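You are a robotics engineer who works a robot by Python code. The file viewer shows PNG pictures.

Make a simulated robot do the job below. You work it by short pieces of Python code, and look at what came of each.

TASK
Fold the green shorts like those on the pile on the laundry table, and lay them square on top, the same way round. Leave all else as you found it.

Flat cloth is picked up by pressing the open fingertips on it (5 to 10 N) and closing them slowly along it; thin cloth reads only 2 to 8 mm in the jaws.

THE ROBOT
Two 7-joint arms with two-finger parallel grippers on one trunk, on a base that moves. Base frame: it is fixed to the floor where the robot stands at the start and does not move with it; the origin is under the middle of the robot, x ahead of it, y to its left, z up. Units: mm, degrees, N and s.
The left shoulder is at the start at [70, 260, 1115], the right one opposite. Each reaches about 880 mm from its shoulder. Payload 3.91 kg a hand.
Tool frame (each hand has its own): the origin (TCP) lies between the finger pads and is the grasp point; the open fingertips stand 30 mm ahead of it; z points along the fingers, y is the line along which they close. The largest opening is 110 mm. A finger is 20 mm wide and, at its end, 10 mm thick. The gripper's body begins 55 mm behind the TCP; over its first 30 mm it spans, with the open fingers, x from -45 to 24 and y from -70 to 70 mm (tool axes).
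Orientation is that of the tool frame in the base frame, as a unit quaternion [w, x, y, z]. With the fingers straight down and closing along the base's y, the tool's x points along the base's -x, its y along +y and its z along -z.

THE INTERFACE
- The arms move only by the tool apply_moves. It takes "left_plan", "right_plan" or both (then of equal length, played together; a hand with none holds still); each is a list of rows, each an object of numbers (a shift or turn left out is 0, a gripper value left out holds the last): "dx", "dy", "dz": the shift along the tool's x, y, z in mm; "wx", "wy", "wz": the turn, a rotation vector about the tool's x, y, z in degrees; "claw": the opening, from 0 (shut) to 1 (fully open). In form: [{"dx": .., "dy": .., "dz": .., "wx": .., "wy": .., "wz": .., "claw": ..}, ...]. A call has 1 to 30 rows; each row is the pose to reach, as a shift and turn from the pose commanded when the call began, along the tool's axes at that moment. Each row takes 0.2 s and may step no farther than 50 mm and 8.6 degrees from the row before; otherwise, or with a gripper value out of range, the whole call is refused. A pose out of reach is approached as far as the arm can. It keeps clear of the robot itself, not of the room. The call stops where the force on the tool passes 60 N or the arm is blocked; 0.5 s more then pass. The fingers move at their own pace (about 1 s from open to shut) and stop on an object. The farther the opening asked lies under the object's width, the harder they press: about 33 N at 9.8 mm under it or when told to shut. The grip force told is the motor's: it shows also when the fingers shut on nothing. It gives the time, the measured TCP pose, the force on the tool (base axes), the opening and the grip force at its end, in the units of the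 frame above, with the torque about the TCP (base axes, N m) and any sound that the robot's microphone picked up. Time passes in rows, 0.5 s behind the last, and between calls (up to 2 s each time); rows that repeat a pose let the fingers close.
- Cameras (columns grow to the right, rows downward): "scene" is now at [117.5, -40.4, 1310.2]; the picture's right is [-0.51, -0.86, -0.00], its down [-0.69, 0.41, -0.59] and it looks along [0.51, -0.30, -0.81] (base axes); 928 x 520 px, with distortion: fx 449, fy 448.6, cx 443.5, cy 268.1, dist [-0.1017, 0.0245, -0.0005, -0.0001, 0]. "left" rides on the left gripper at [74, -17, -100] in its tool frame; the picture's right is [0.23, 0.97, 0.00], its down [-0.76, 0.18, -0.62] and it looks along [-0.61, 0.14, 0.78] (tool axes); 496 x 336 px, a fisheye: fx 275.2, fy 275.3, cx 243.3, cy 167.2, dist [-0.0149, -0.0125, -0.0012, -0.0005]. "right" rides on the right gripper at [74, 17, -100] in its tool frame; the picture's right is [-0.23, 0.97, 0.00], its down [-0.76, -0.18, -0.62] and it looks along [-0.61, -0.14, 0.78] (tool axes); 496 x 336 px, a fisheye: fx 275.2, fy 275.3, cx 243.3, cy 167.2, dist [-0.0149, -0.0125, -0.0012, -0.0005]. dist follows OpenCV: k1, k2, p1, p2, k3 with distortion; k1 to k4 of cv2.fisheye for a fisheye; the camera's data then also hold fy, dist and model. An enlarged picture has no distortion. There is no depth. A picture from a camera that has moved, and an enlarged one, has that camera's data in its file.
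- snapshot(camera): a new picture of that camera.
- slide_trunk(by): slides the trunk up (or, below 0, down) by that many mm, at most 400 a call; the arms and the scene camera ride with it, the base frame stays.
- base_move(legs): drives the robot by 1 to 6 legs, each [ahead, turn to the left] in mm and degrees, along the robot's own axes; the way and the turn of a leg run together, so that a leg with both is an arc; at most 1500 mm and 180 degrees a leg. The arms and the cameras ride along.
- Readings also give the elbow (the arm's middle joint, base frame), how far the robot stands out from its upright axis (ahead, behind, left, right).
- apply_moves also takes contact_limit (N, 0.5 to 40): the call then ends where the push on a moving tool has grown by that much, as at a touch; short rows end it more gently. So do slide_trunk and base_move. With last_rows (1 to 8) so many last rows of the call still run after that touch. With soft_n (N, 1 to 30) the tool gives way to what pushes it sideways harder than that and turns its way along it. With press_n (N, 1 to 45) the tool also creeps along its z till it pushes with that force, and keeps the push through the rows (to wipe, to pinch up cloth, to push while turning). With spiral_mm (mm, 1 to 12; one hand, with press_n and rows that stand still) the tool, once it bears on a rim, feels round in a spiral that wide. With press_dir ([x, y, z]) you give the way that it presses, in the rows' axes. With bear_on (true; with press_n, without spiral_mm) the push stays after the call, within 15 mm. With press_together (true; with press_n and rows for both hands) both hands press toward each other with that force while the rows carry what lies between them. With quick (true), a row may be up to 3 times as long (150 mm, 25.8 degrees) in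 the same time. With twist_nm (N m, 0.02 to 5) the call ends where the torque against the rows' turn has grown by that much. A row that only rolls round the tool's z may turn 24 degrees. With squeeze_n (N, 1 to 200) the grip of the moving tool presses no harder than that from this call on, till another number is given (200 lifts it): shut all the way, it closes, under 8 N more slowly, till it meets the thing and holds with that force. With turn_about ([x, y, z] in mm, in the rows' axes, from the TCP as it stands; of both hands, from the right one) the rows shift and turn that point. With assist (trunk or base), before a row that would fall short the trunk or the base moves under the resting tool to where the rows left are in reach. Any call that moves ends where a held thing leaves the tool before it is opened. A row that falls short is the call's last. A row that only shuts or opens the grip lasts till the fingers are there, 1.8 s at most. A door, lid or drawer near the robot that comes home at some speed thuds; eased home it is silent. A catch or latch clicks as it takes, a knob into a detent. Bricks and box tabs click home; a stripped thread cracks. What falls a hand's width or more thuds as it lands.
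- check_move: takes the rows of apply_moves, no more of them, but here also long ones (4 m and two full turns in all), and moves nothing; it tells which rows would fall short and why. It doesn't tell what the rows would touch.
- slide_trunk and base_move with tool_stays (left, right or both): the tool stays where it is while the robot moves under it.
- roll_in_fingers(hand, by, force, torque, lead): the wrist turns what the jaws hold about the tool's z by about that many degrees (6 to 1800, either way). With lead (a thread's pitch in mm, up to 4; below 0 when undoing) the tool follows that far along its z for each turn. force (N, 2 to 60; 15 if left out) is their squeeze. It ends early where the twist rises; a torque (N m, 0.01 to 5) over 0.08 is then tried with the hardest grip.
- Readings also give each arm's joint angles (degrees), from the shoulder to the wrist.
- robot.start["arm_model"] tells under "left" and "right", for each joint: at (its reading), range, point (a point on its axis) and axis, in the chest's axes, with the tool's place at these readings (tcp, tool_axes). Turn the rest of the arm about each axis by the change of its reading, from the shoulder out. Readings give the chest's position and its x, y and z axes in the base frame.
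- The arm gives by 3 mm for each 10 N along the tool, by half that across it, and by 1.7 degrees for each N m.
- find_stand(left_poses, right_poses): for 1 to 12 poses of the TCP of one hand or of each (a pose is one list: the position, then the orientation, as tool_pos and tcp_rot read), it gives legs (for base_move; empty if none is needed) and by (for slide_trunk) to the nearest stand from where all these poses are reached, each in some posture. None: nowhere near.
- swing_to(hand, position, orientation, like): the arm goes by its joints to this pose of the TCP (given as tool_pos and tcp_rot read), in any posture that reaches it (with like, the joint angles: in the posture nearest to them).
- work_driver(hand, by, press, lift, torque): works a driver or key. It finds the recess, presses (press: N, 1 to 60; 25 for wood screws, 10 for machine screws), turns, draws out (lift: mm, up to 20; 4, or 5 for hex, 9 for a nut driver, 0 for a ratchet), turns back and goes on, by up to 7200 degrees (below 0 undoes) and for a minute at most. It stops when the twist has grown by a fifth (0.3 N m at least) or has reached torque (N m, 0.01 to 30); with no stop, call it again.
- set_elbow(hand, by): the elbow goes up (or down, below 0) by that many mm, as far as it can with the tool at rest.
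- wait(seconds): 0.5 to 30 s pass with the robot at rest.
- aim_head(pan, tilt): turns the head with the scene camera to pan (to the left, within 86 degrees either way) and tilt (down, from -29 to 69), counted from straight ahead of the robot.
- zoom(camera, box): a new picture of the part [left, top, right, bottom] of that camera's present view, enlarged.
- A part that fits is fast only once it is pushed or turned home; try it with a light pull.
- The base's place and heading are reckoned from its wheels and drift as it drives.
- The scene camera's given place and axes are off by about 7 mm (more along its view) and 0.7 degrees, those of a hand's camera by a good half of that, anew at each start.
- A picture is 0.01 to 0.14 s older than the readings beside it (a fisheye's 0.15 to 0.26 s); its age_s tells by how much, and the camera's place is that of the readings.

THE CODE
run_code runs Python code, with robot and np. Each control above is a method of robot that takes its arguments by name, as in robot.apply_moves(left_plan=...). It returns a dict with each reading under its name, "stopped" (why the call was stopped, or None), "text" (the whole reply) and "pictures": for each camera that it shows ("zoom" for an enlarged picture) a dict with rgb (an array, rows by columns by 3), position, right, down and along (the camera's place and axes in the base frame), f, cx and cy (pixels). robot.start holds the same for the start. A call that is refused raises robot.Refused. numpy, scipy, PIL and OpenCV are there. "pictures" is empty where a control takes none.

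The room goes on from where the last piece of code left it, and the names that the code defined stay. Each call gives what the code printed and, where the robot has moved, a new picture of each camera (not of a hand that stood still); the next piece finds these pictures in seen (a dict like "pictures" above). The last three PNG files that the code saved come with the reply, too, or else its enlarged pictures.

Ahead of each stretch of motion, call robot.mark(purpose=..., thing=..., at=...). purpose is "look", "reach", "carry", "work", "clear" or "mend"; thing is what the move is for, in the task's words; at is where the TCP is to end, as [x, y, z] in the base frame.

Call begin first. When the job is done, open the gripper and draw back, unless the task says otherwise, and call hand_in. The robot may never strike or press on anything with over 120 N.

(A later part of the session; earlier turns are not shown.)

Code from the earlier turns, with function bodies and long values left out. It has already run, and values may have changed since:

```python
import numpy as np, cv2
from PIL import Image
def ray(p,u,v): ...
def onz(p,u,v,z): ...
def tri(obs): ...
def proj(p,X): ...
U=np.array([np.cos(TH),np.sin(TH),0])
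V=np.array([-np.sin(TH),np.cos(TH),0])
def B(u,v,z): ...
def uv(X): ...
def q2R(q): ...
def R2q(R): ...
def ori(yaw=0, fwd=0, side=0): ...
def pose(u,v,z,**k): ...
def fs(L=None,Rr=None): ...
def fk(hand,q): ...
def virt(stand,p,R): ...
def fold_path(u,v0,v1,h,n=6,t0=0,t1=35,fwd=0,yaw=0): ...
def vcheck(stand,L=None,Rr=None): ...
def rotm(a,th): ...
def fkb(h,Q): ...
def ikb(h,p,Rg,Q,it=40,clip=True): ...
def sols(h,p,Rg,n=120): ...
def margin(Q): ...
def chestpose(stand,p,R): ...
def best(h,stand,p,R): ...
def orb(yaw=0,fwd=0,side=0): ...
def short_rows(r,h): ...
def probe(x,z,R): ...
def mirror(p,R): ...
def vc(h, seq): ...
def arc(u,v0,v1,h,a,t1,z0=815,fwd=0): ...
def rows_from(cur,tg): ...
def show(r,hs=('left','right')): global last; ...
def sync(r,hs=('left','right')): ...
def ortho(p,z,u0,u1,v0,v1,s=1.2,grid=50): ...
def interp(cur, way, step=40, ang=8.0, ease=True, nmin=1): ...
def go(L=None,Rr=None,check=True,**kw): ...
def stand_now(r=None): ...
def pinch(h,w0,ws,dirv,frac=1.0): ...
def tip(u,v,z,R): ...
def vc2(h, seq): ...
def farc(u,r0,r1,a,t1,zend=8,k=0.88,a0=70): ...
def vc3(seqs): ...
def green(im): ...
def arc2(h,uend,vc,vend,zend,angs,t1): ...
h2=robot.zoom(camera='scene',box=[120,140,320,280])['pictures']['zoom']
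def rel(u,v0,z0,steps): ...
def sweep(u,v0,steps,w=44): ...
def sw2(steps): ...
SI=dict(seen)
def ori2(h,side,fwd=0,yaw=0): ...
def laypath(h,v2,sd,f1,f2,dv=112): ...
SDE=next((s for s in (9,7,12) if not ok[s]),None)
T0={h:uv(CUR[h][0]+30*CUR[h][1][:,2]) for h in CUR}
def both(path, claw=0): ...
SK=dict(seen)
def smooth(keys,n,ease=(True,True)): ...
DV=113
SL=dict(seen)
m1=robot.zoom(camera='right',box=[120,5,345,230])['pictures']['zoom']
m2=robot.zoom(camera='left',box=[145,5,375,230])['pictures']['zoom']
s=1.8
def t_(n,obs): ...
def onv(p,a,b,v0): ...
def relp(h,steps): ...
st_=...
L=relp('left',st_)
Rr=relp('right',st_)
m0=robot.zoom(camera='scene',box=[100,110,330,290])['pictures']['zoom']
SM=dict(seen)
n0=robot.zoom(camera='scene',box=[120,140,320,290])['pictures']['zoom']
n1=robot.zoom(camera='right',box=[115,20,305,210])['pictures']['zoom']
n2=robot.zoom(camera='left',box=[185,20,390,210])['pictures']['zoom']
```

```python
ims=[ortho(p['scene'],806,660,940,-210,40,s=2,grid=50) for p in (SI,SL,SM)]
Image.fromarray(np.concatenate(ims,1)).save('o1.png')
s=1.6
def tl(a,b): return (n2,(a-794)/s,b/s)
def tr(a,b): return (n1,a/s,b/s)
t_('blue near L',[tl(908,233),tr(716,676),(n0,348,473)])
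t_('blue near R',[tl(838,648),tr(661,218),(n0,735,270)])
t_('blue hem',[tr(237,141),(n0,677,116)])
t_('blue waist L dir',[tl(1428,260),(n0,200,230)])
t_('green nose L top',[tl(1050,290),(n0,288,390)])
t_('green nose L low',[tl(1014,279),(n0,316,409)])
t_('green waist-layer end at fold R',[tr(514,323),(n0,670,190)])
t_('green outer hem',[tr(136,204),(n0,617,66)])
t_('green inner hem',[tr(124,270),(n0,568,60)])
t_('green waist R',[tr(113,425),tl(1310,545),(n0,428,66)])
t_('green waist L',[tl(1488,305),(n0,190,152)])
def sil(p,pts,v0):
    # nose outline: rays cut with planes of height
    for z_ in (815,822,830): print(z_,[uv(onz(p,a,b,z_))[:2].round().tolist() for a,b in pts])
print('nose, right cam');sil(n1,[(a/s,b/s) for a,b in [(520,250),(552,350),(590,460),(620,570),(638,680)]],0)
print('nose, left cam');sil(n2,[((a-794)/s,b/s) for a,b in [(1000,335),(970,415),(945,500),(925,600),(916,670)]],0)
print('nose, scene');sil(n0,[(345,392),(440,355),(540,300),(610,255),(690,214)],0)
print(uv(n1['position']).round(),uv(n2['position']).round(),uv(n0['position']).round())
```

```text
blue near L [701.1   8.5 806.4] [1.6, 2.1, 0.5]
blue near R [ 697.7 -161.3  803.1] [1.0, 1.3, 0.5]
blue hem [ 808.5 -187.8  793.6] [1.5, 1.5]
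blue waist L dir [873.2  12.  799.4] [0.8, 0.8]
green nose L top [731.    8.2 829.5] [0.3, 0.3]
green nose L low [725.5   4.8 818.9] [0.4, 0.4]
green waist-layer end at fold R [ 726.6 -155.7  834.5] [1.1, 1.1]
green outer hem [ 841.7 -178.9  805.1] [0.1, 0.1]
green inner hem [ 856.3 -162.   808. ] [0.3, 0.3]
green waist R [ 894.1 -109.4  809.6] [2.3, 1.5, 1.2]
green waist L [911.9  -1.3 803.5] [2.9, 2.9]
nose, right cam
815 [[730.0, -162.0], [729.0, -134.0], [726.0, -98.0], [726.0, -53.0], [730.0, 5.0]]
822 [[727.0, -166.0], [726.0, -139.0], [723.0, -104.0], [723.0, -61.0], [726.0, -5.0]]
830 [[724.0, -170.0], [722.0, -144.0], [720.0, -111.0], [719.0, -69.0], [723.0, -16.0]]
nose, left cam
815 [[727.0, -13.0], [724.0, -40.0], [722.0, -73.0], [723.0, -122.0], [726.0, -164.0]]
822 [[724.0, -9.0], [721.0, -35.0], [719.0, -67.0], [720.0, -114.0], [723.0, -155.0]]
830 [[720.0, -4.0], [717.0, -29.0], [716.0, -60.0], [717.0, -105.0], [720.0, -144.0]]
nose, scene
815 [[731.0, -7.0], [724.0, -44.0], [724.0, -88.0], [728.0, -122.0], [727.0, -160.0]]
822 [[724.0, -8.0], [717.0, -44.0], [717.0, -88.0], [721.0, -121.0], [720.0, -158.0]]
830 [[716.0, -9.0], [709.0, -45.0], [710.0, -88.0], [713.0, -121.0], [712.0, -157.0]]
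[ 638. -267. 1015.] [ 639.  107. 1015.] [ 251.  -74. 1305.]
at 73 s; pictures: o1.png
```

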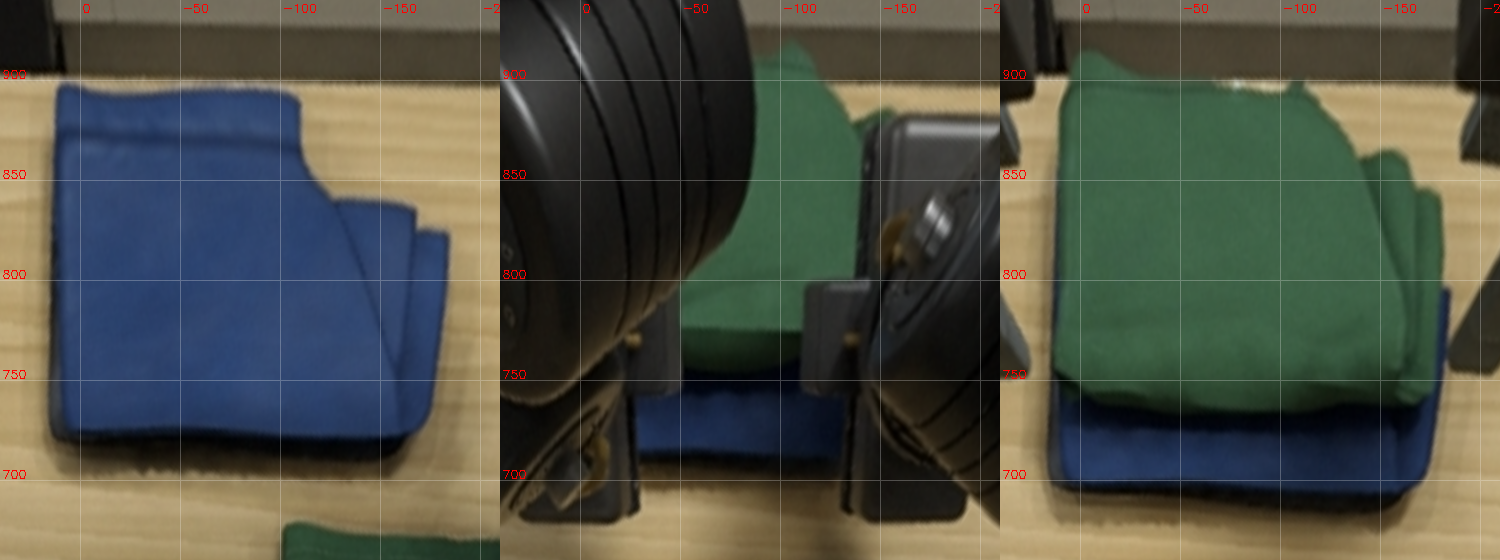

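```python
A=stand_now()[:3]+(0,)
for sd,f in [(9,4),(9,8),(9,12),(9,16),(12,8),(12,12),(15,5),(15,10)]:
    seqs={}
    for h,v2 in (('left',-22),('right',-138)):
        seqs[h]=[(A,)+tip(720,v2,870,ori2(h,sd,f+4)),(A,)+tip(735,v2,818,ori2(h,sd,f)),(A,)+tip(752,v2,818,ori2(h,sd,f)),(A,)+tip(728,v2,828,ori2(h,sd,40))]
    print(sd,f,vc3(seqs))
```

```text
9 4 [('right', [1, 2], '(row 2: joint 2 at its end (1 is at the shoulder); short by 19.0 mm and 1.0 degrees; anoth')]
9 8 [('right', [2], '(row 3: joint 2 at its end (1 is at the shoulder); short by 11.0 mm and 0.0 degrees; anoth')]
9 12 []
9 16 []
12 8 []
12 12 []
15 5 [('right', [2], '(row 3: joint 2 at its end (1 is at the shoulder); short by 6.0 mm and 0.0 degrees; anothe')]
15 10 []
at 73 s; pictures: scene
```

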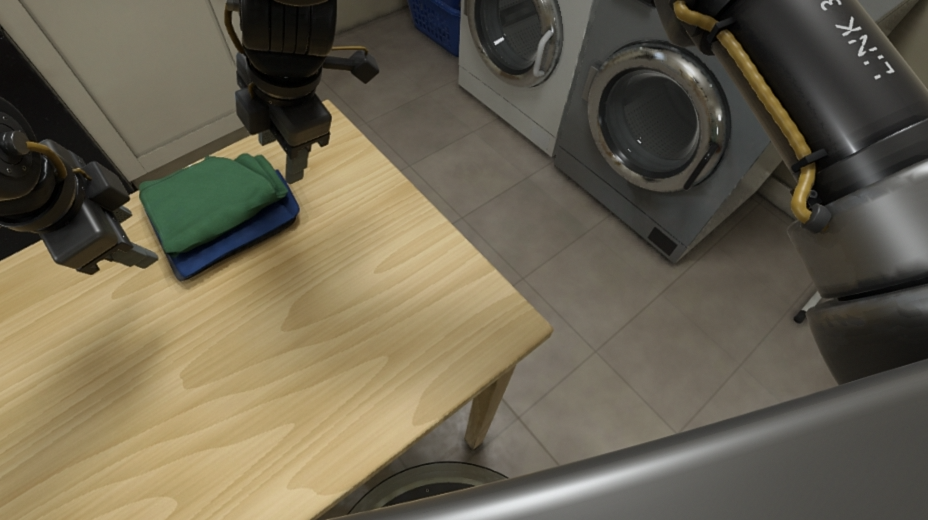

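```python
SD2,F2=11,10
VG={'left':-24,'right':-137}
def farp(h,u_,z_,w,f=F2,sd=SD2,dv=0,claw=None):
    R=ori2(h,sd,f);yv=R[:,1]*np.sign(R[:,1]@U)
    c=B(u_,VG[h]+dv*(1 if h=='left' else -1),z_)-yv*w/2
    return (c-30*R[:,2],R,w/110 if claw is None else claw)
st_=[(722,912,48,18,9,32),(732,898,42,16,10,20),(741,880,36,13,10.5,9),(747,862,32,11,11,2),(749,846,32,10,11,0),(749,834,32,10,11,0),(749,827,32,10,11,0),(749,823,32,10,11,0)]
L=[farp('left',*x) for x in st_];Rr=[farp('right',*x) for x in st_]
robot.mark(purpose='mend',thing='green shorts',at=[float(x) for x in Rr[-1][0]])
r=go(L,Rr)
def fing(r):
    for h in ('left','right'):
        p,R=np.array(r[h+'_tool_pos']),q2R(r[h+'_tcp_rot']);yv=R[:,1]*np.sign(R[:,1]@U);t=p+30*R[:,2];w=r[h+'_width']
        print(h,'far',uv(t+yv*w/2).round(1),'near',uv(t-yv*w/2).round(1),'near outer',uv(t-yv*(w/2+10)).round(1))
if r:
    fing(r)
    g1=robot.zoom(camera='right',box=[130,20,350,200])['pictures']['zoom']
    g2=robot.zoom(camera='left',box=[130,20,350,200])['pictures']['zoom']
```

```text
stopped: None t 74.9 base [142.9, -37.2, -41.2] chest z 1113.5
left uv [728.5 -18.6 846.5] w 31.3 grip 0.6 F [-0.4, -0.9, 3.4] q [109.4, 37.3, -123.6, 115.2, -55.7, -6.8, 100.3]
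right uv [ 730.1 -142.5  845.6] w 31.9 grip 0.0 F [-0.2, 0.0, 3.6] q [97.2, -18.4, -112.2, 51.7, -58.6, 20.8, 49.1]
left far [749.  -24.3 820.2] near [718.2 -24.1 814.8] near outer [708.4 -24.1 813. ]
right far [ 750.9 -136.7  819.4] near [ 719.5 -136.6  813.9] near outer [ 709.6 -136.6  812.2]
at 75 s; pictures: scene, right, left, 364_zoom.png, 365_zoom.png
```

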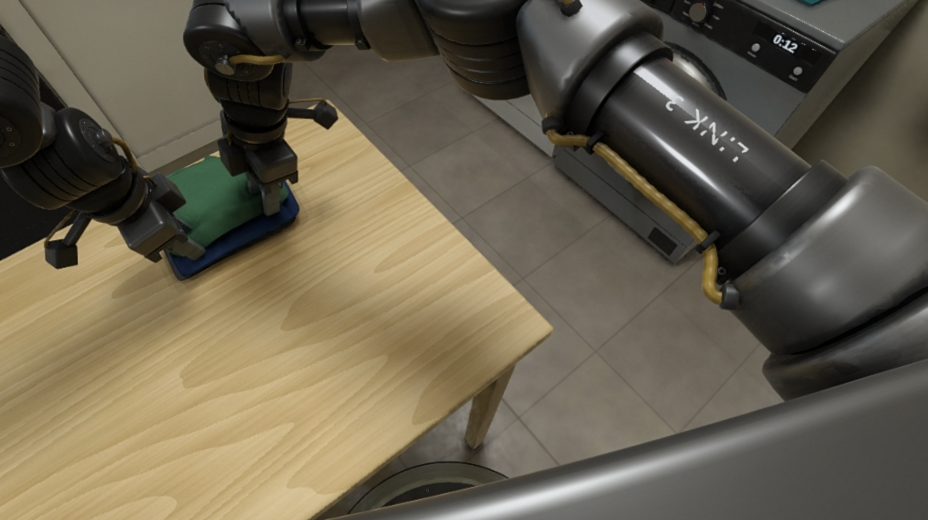

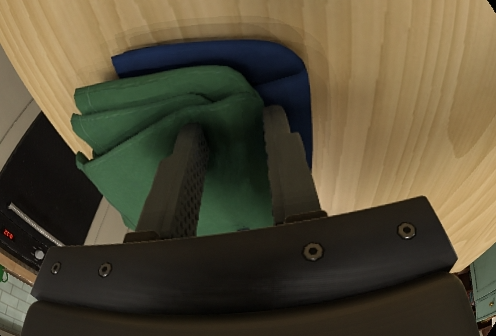

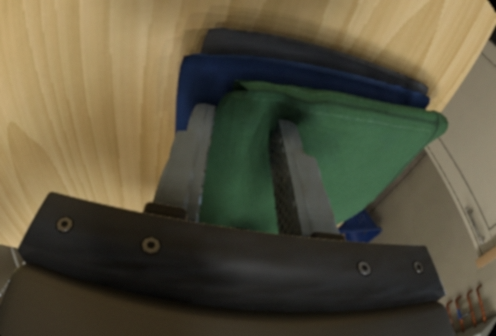

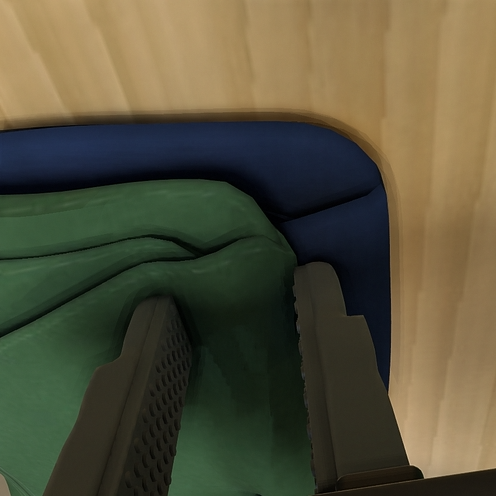

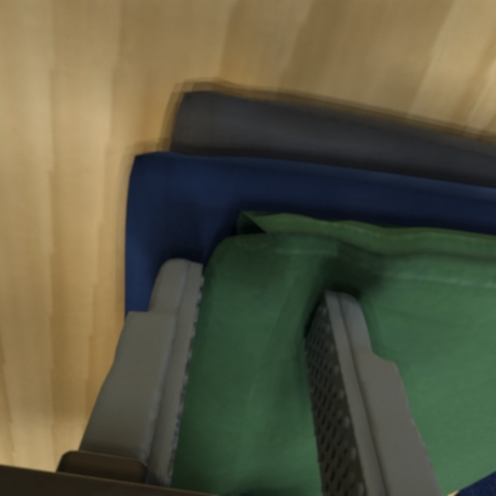

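```python
st_=[(749,823,28),(749,823,24),(749,823,20),(749,823,16),(749,823,12)]
L=[farp('left',*x) for x in st_]+[farp('left',749,823,11,claw=0)]*3
Rr=[farp('right',*x) for x in st_]+[farp('right',749,823,11,claw=0)]*3
robot.mark(purpose='mend',thing='green shorts',at=[float(x) for x in Rr[-1][0]])
r=go(L,Rr)
if r:
    fing(r)
    g1=robot.zoom(camera='right',box=[130,20,350,200])['pictures']['zoom']
    g2=robot.zoom(camera='left',box=[130,20,350,200])['pictures']['zoom']
```

```text
stopped: None t 81.6 base [142.9, -37.2, -41.2] chest z 1113.4
left uv [738.6 -17.6 847.1] w 8.5 grip 22.5 F [-1.3, -0.8, 2.4] q [109.4, 37.9, -123.4, 113.3, -55.4, -5.5, 98.3]
right uv [ 739.1 -141.7  848.1] w 8.0 grip 17.1 F [-1.6, 0.4, 4.1] q [97.1, -20.3, -113.6, 47.3, -58.5, 23.4, 47.4]
left far [747.8 -23.4 818.8] near [739.4 -23.4 817.4] near outer [729.6 -23.3 815.7]
right far [ 748.2 -135.8  819.8] near [ 740.3 -135.8  818.4] near outer [ 730.5 -135.8  816.7]
at 82 s; pictures: scene, right, left, 369_zoom.png, 370_zoom.png
```

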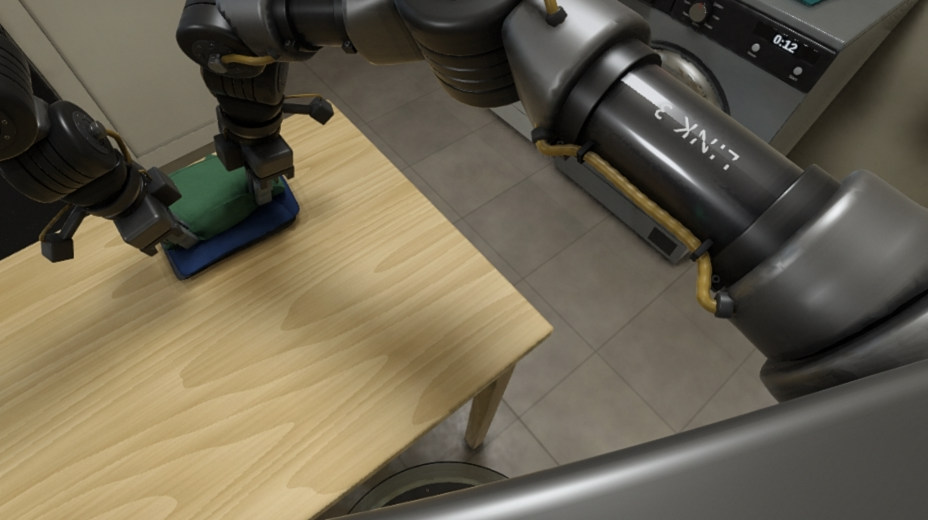

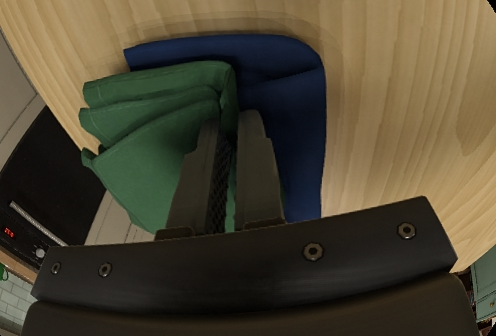

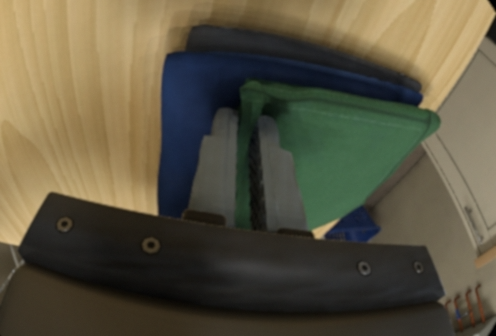

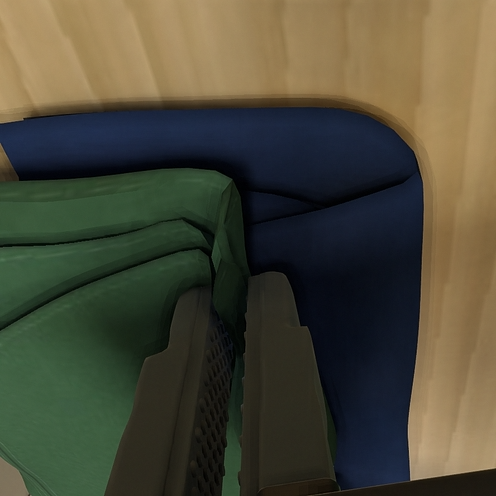

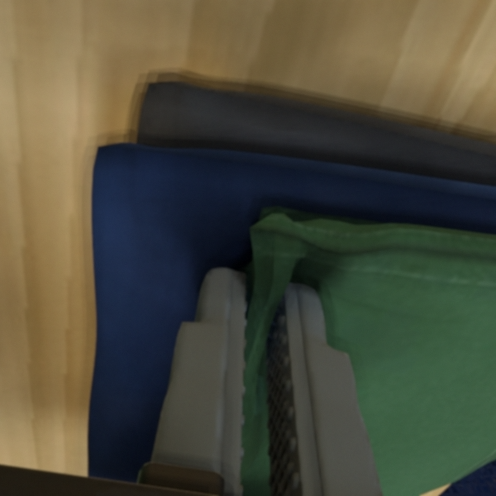

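```python
st_=[(749,827,10),(748.5,832,12),(747,835,16),(743,836.5,21),(738,837,26),(732,837,31),(727,837,35),(723,837,38),(721,837,40),(721,837,40)]
L=[farp('left',a,b,10,f=f,claw=0) for a,b,f in st_];Rr=[farp('right',a,b,10,f=f,claw=0) for a,b,f in st_]
robot.mark(purpose='mend',thing='green shorts',at=[float(x) for x in Rr[-1][0]])
r=go(L,Rr)
if r:
    fing(r)
    g1=robot.zoom(camera='right',box=[90,5,335,230])['pictures']['zoom']
    g2=robot.zoom(camera='left',box=[150,5,410,230])['pictures']['zoom']
```

```text
stopped: None t 84.0 base [142.9, -37.2, -41.2] chest z 1113.3
left uv [699.6 -18.5 853.1] w 7.9 grip 19.7 F [0.4, -0.4, -0.4] q [109.8, 17.3, -133.7, 135.0, -74.6, -45.4, 141.6]
right uv [ 700.  -143.1  852.3] w 7.1 grip 14.2 F [-0.3, 0.5, 0.0] q [95.8, -2.2, -109.7, 93.5, -42.4, -26.6, 59.1]
left far [721.4 -24.3 833. ] near [715.4 -24.2 827.9] near outer [707.7 -24.2 821.5]
right far [ 721.5 -137.3  831.9] near [ 716.  -137.2  827.4] near outer [ 708.3 -137.2  821. ]
at 84 s; pictures: scene, right, left, 374_zoom.png, 375_zoom.png
```

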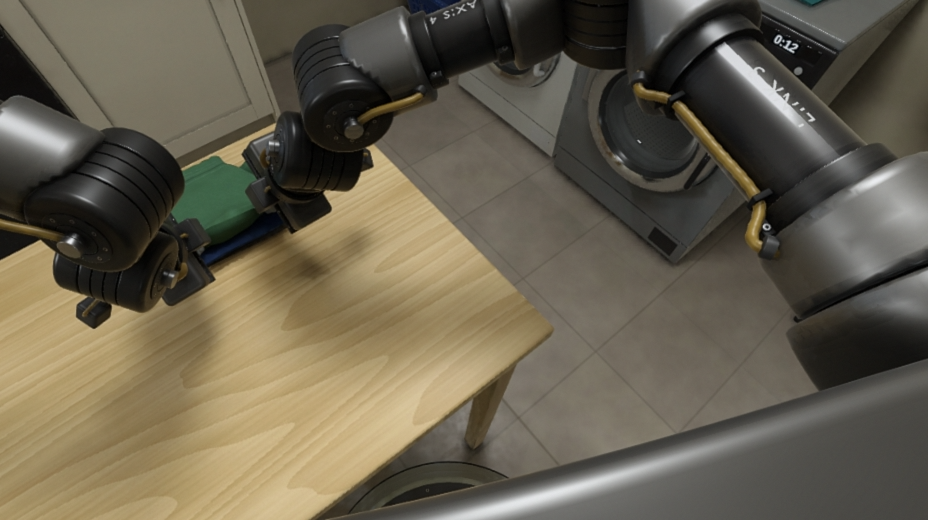

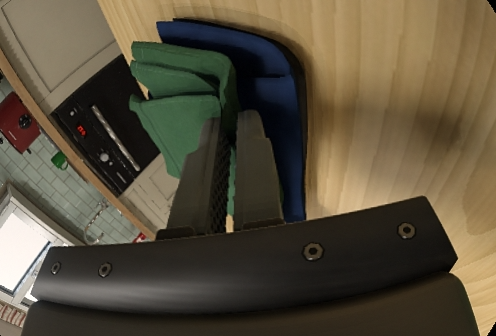

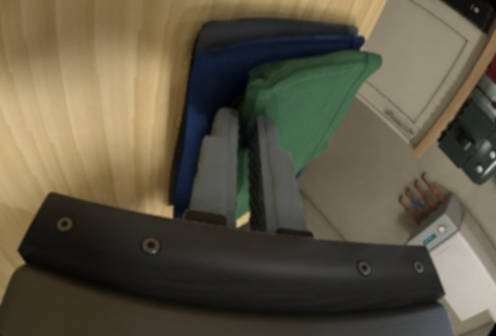

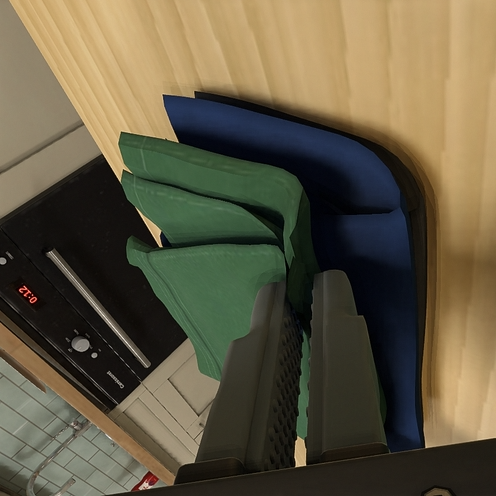

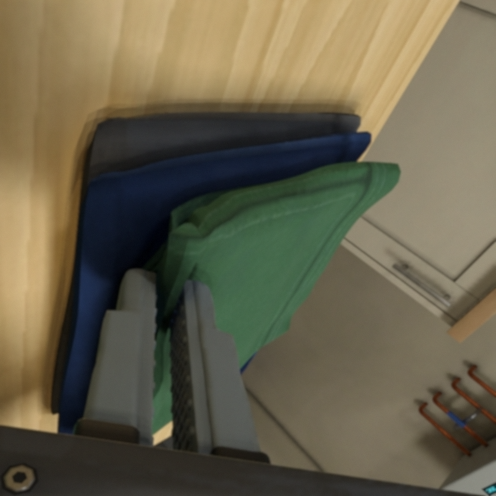

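```python
SN=dict(seen)
p0=robot.zoom(camera='scene',box=[160,140,300,280])['pictures']['zoom']
Image.fromarray(p0['rgb']).save('o1.png')
Image.fromarray(np.concatenate([ortho(p,806,660,940,-210,40,s=2,grid=50) for p in (n0,p0,g1,g2)],1)).save('o2.png')
print('blue hem',uv(onz(g1,163,95,793.6)).round(1),'was 808.5 -187.8')
print('blue near L',uv(onz(g2,90,182,806.4)).round(1),'was 701 8.5')
print('blue waist L',uv(onz(g2,370,134,797)).round(1))
print('green outer hem',uv(onz(g1,121,132,806)).round(1),onv(g1,121,132,-179),'was 842 -179')
print('green waist R',onv(g1,128,248,-109),'was 894');print('green waist L',onv(g2,399,168,0),onv(g2,399,168,5))
```

```text
blue hem [ 818.4 -185.   793.6] was 808.5 -187.8
blue near L [699.3  10.  806.4] was 701 8.5
blue waist L [883.5   9.4 797. ]
green outer hem [ 845.3 -173.9  806. ] [ 827.8 -179.   814.3] was 842 -179
green waist R [ 886.1 -109.   820.4] was 894
green waist L [893.   -0.  818.4] [875.    5.  824.5]
at 84 s; pictures: o1.png, o2.png
```

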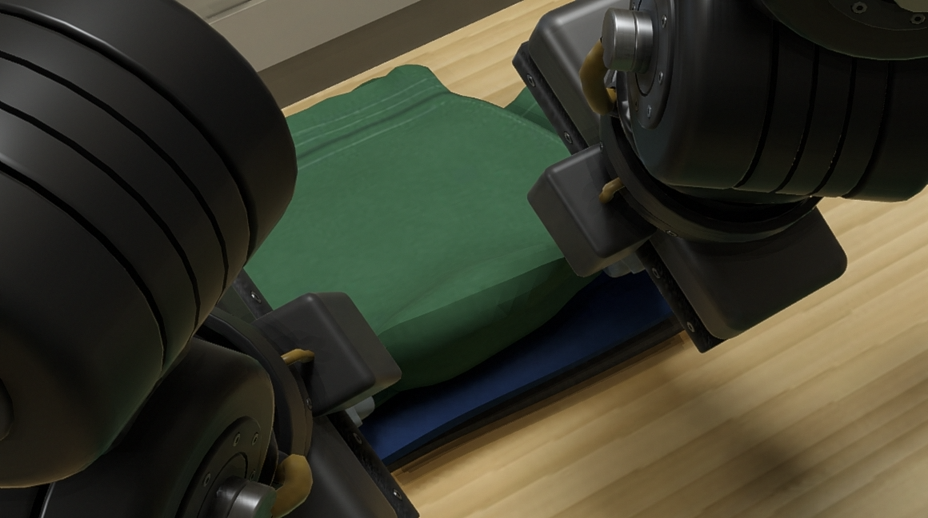

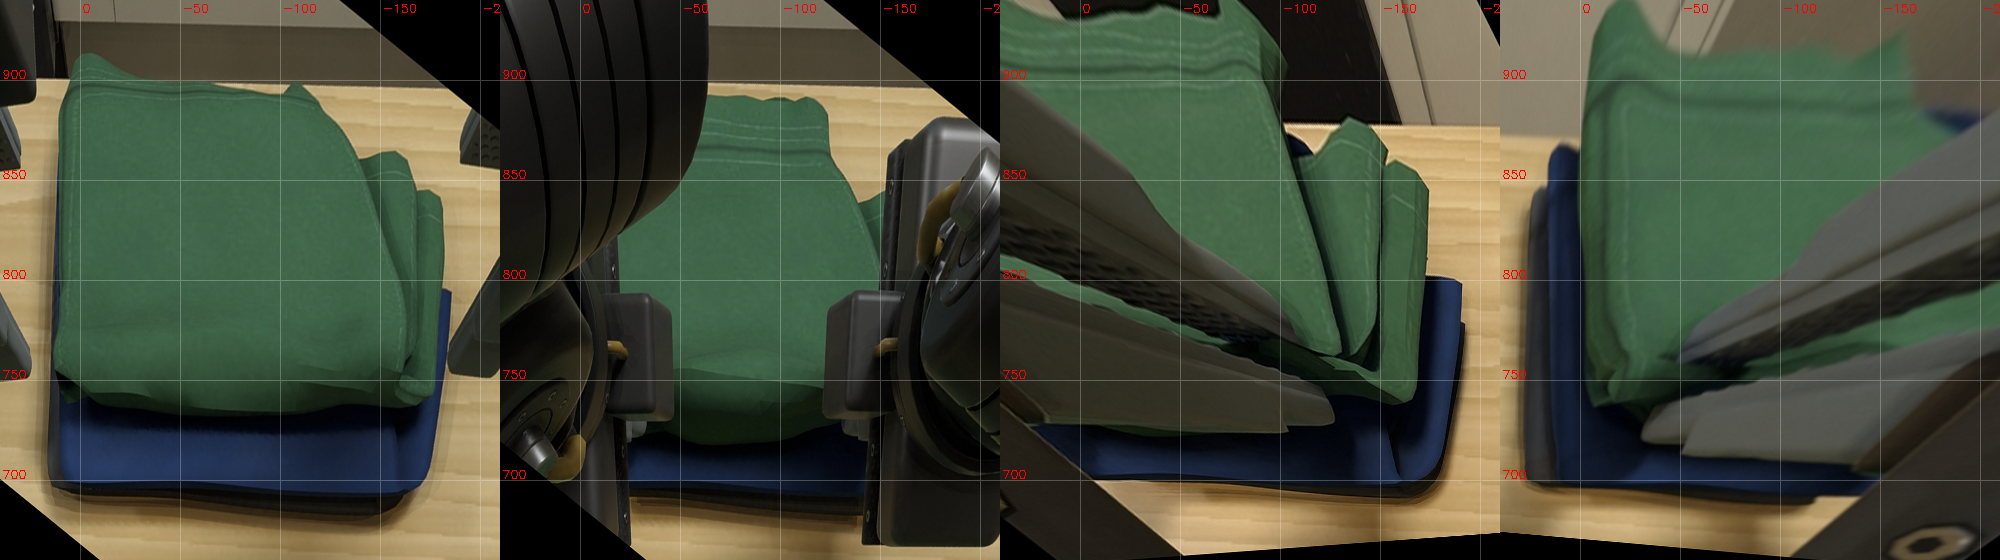

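```python
def nearp(h,u_,z_,w,f,dv=0,claw=None,sd=SD2):
    R=ori2(h,sd,f);yv=R[:,1]*np.sign(R[:,1]@U)
    c=B(u_,VG[h]+dv*(1 if h=='left' else -1),z_)+yv*max(w,10)/2
    return (c-30*R[:,2],R,w/110 if claw is None else claw)
st_=[(713,830.5,14,40),(712.5,830.5,24,40),(712,830,34,40),(711,829.5,44,40),(707,829,50,39),(699,829,50,37),(689,829,50,34),(678,830,50,31),(667,831,50,28),(657,833,50,25),(650,835,50,23)]
L=[nearp('left',*x) for x in st_];Rr=[nearp('right',*x) for x in st_]
robot.mark(purpose='clear',thing='green shorts',at=[float(x) for x in Rr[-1][0]])
r=go(L,Rr)
if r:
    fing(r)
    g1=robot.zoom(camera='right',box=[60,5,305,230])['pictures']['zoom']
    g2=robot.zoom(camera='left',box=[190,5,450,230])['pictures']['zoom']
    p0=robot.zoom(camera='scene',box=[120,140,320,290])['pictures']['zoom']
```

```text
stopped: None t 86.7 base [142.9, -37.2, -41.2] chest z 1115.4
left uv [663.  -18.9 868.8] w 50.4 grip 0.1 F [-0.1, 0.1, 0.9] q [113.5, 27.6, -124.6, 136.0, -65.2, -25.5, 127.9]
right uv [ 663.6 -143.7  867. ] w 50.8 grip 0.1 F [-0.4, 0.3, 0.3] q [100.0, -3.7, -105.8, 91.4, -54.5, -7.4, 66.4]
left far [697.7 -24.5 851.4] near [651.2 -24.4 831.9] near outer [642.  -24.4 828. ]
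right far [ 698.5 -138.1  849.7] near [ 651.6 -138.   830. ] near outer [ 642.4 -138.   826.1]
at 87 s; pictures: scene, right, left, 380_zoom.png, 381_zoom.png, 382_zoom.png
```

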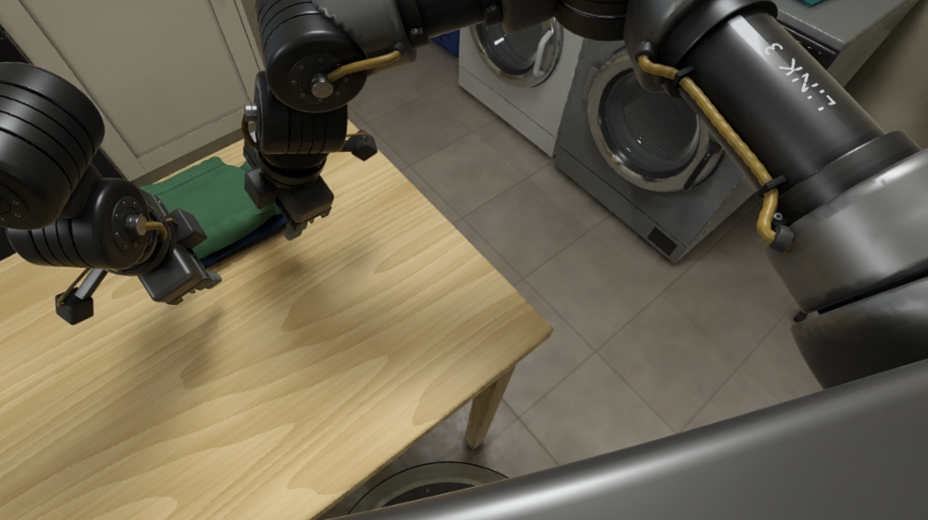

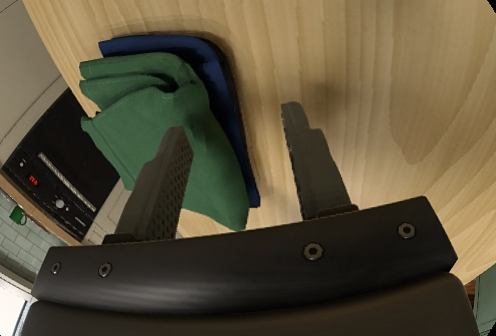

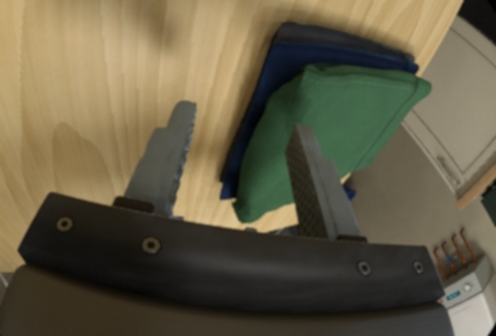

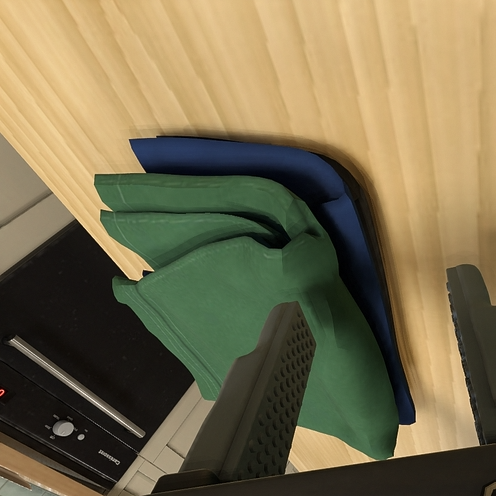

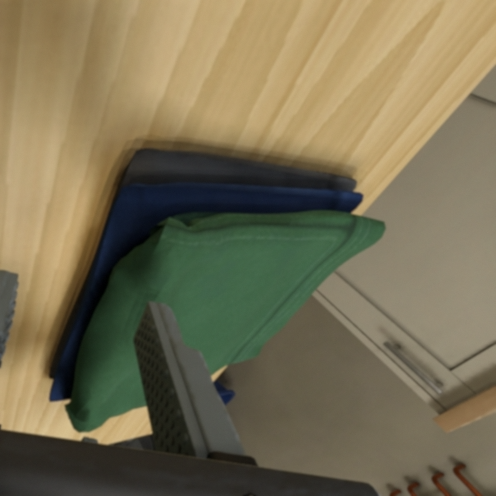

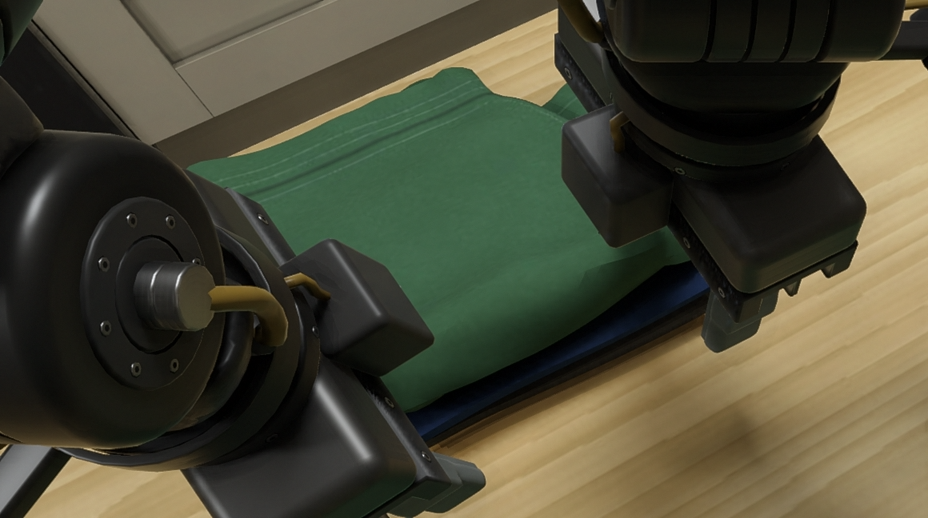

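```python
def cen(h,u_,z_,f,c):
    return tip(u_+(1 if h=='left' else -1),VG[h],z_,ori2(h,SD2,f))+(c,)
st_=[(668,838,23,0.33),(665,830,23,0.2),(665,819,24,0.08),(669,807,24,0.0),(676,798,25,0),(684,795.5,25,0),(691,795.5,25,0),(697,795.5,25,0),(703,795.5,25,0),(709,795.5,25,0),(714,795.5,25,0),(717,795.5,25,0)]
L=[cen('left',*x) for x in st_];Rr=[cen('right',*x) for x in st_]
robot.mark(purpose='mend',thing='pile',at=[float(x) for x in Rr[-1][0]])
r=go(L,Rr)
if r:
    fing(r)
    p0=robot.zoom(camera='scene',box=[120,140,320,290])['pictures']['zoom']
    Image.fromarray(np.concatenate([ortho(p,806,660,940,-210,40,s=2,grid=50) for p in (h2,p0,r['pictures']['right'],r['pictures']['left'])],1)).save('o2.png')
```

```text
stopped: None t 89.8 base [142.9, -37.2, -41.2] chest z 1115.2
left uv [706.1 -20.9 818.5] w 0.0 grip 24.0 F [-0.1, 0.6, -1.2] q [103.2, 32.6, -122.7, 125.6, -63.4, -31.9, 113.4]
right uv [ 704.3 -143.6  817.2] w 0.1 grip 25.3 F [-1.7, -0.2, 3.6] q [93.6, -7.2, -109.3, 78.8, -49.2, -8.0, 57.2]
left far [718.4 -26.4 791.7] near [718.4 -26.4 791.7] near outer [709.3 -26.4 787.5]
right far [ 716.6 -137.9  790.4] near [ 716.5 -137.9  790.4] near outer [ 707.4 -137.8  786.2]
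Traceback (most recent call last):
  File "code58", line 11, in <module>
    Image.fromarray(np.concatenate([ortho(p,806,660,940,-210,40,s=2,grid=50) for p in (h2,p0,r['pictures']['right'],r['pictures']['left'])],1)).save('o2.png')
                                                                                             ~~~~~~~~~~~~~^^^^^^^^^
KeyError: 'right'
at 90 s; pictures: scene, right, left, 386_zoom.png
```

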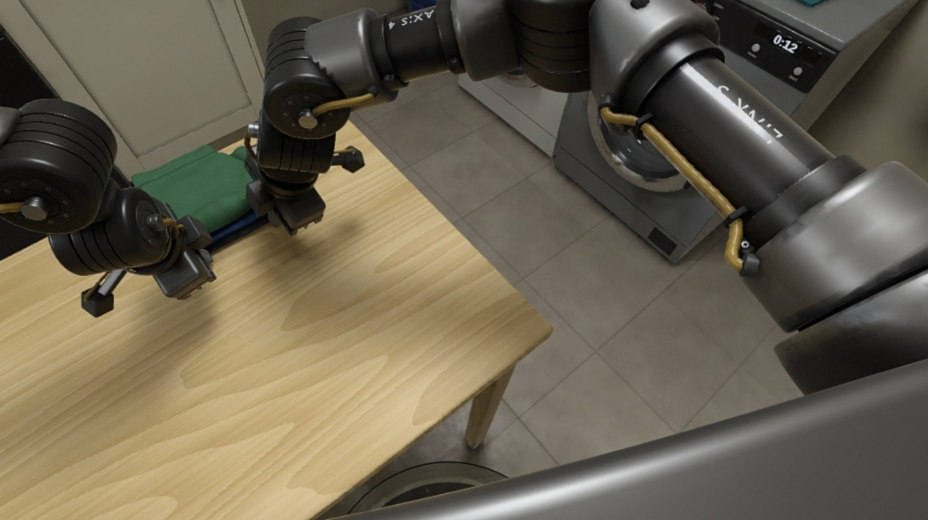

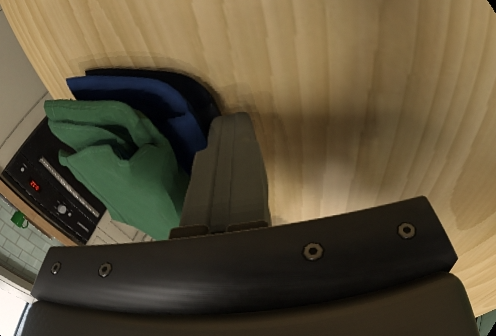

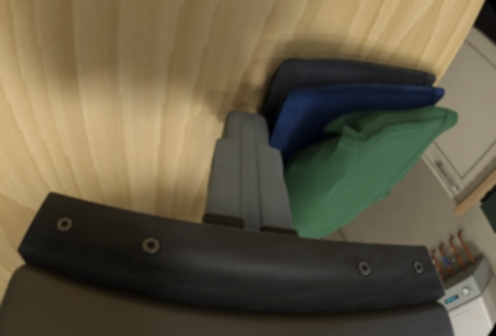

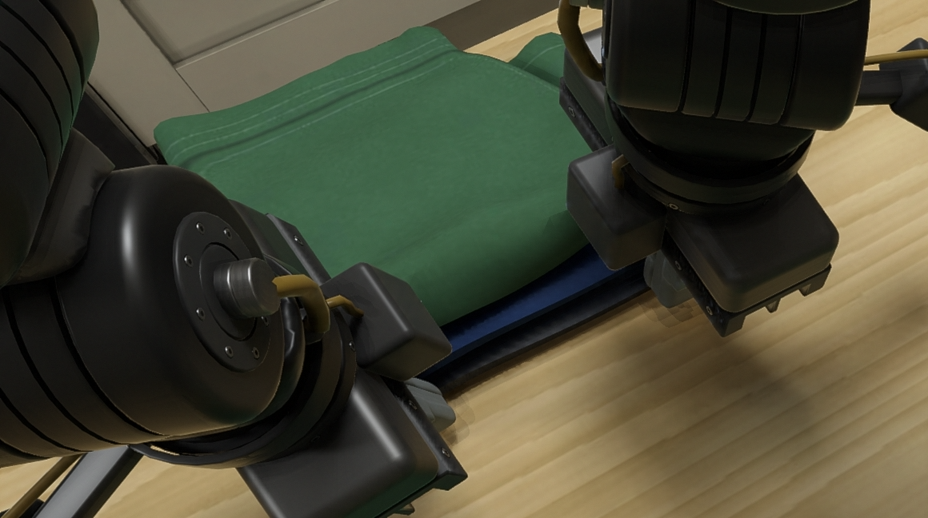

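```python
def away(h):
    sg=1 if h=='left' else -1;u0=717+sg
    st_=[(u0-4,796,25,0,0),(u0-14,798,24,0,0),(u0-30,804,23,2,0.05),(u0-48,818,21,8,0.2),(u0-64,840,18,20,0.4),(u0-78,866,15,38,0.6),(u0-88,892,12,58,0.8),(u0-95,914,10,78,1),(u0-99,928,9,92,1),(u0-100,934,8,98,1)]
    return [tip(a,VG[h]+sg*d,z_,ori2(h,SD2,f))+(c,) for a,z_,f,d,c in st_]
L=away('left');Rr=away('right')
robot.mark(purpose='clear',thing='green shorts',at=[float(x) for x in Rr[-1][0]])
r=go(L,Rr)
p0=robot.zoom(camera='scene',box=[120,140,320,280])['pictures']['zoom']
q1=robot.snapshot(camera='right')['pictures']['right'];q2=robot.snapshot(camera='left')['pictures']['left']
Image.fromarray(p0['rgb']).save('o1.png')
Image.fromarray(np.concatenate([np.concatenate([ortho(p,z_,680,950,-210,40,s=1.8,grid=50) for p,z_ in row],1) for row in ([(h2,806),(p0,806),(p0,820)],[(SK['right'],800),(q1,812),(q2,812)])],0)).save('o2.png')
```

```text
NOT RUN left hand would fall short: row 8, 9, 10 (row 8: joint 3, 4 at its end (1 is at the shoulder); short by 21.0 mm and 1.0 degrees; the last pose is in reach with the trunk moved by -50.0 mm; with assist the robot looks for a place from which the rows are in reach)
at 90 s; pictures: scene, o1.png, o2.png
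```

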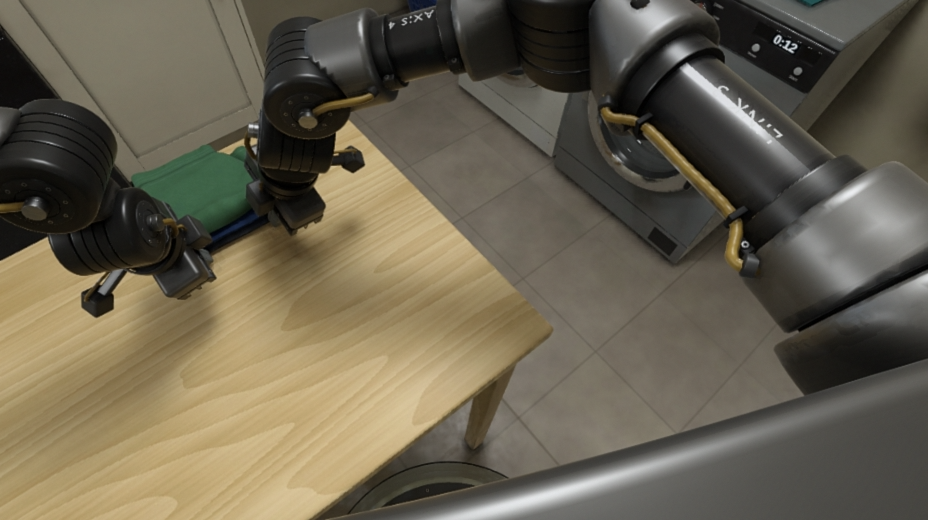

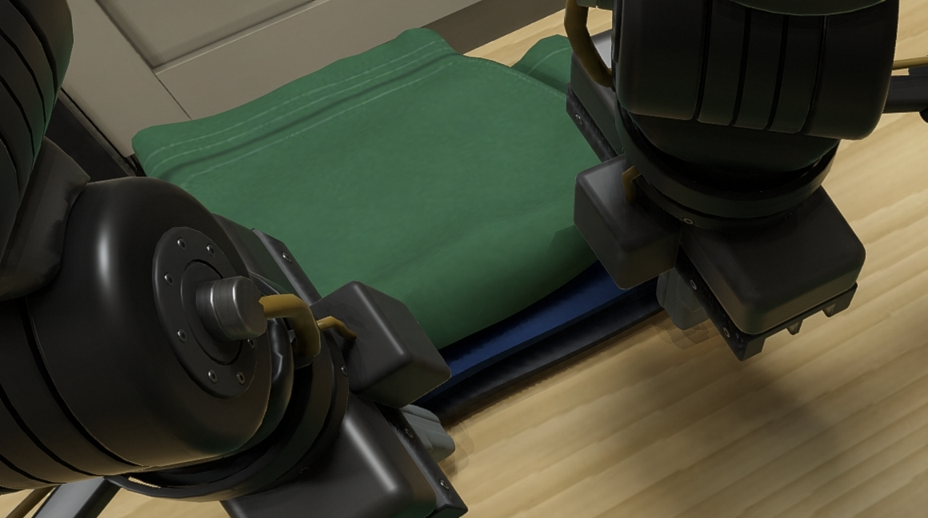

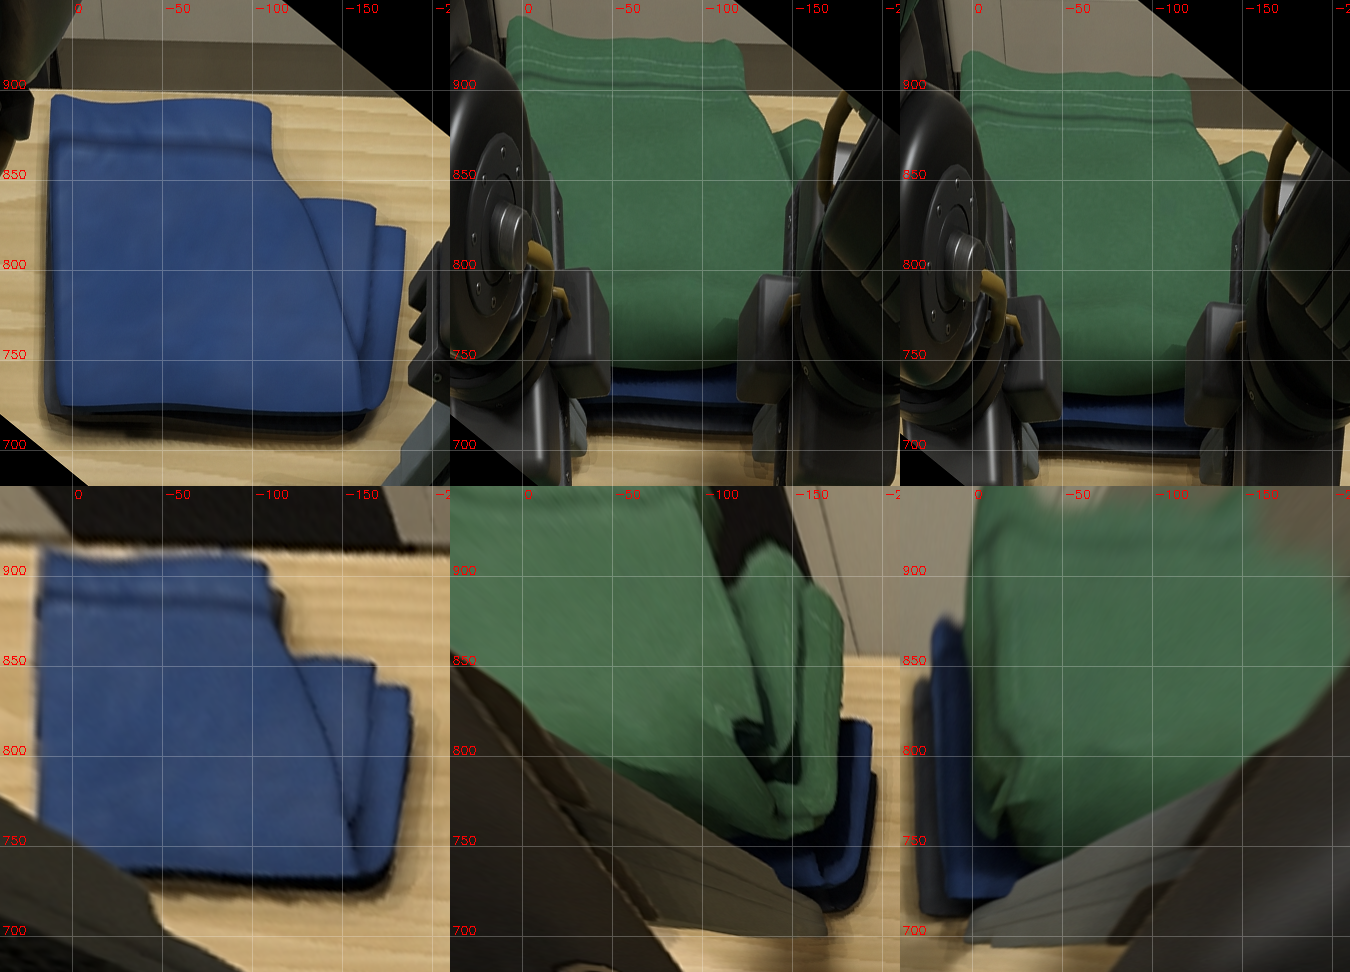

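```python
def away(h):
    sg=1 if h=='left' else -1;u0=717+sg
    st_=[(u0-4,796,25,0,0),(u0-14,798,24,0,0),(u0-30,804,22,2,0.05),(u0-46,818,19,8,0.2),(u0-58,840,15,20,0.4),(u0-67,866,11,38,0.6),(u0-73,892,7,58,0.8),(u0-77,912,4,76,1),(u0-79,924,2,88,1),(u0-80,930,1,94,1)]
    return [tip(a,VG[h]+sg*d,z_,ori2(h,SD2-4*d/94,f))+(c,) for a,z_,f,d,c in st_]
L=away('left');Rr=away('right')
robot.mark(purpose='clear',thing='green shorts',at=[float(x) for x in Rr[-1][0]])
r=go(L,Rr)
if r:
    p0=robot.zoom(camera='scene',box=[120,140,320,280])['pictures']['zoom']
    q1=robot.snapshot(camera='right')['pictures']['right'];q2=robot.snapshot(camera='left')['pictures']['left']
    Image.fromarray(p0['rgb']).save('o1.png')
    Image.fromarray(np.concatenate([np.concatenate([ortho(p,z_,680,950,-210,40,s=1.8,grid=50) for p,z_ in row],1) for row in ([(h2,806),(p0,806),(p0,820)],[(SK['right'],800),(q1,812),(q2,812)])],0)).save('o2.png')
```

```text
stopped: None t 92.3 base [142.9, -37.2, -41.2] chest z 1115.0
left uv [639.8  71.9 956.8] w 110.1 grip 0.1 F [0.1, -0.4, 0.7] q [127.3, 50.4, -116.3, 136.3, -69.4, 15.1, 111.4]
right uv [ 636.6 -236.4  953.9] w 109.4 grip 0.0 F [0.6, -1.0, 0.6] q [110.9, -0.8, -105.5, 78.6, -71.5, 27.2, 54.9]
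at 92 s; pictures: scene, right, left, o1.png, o2.png
```

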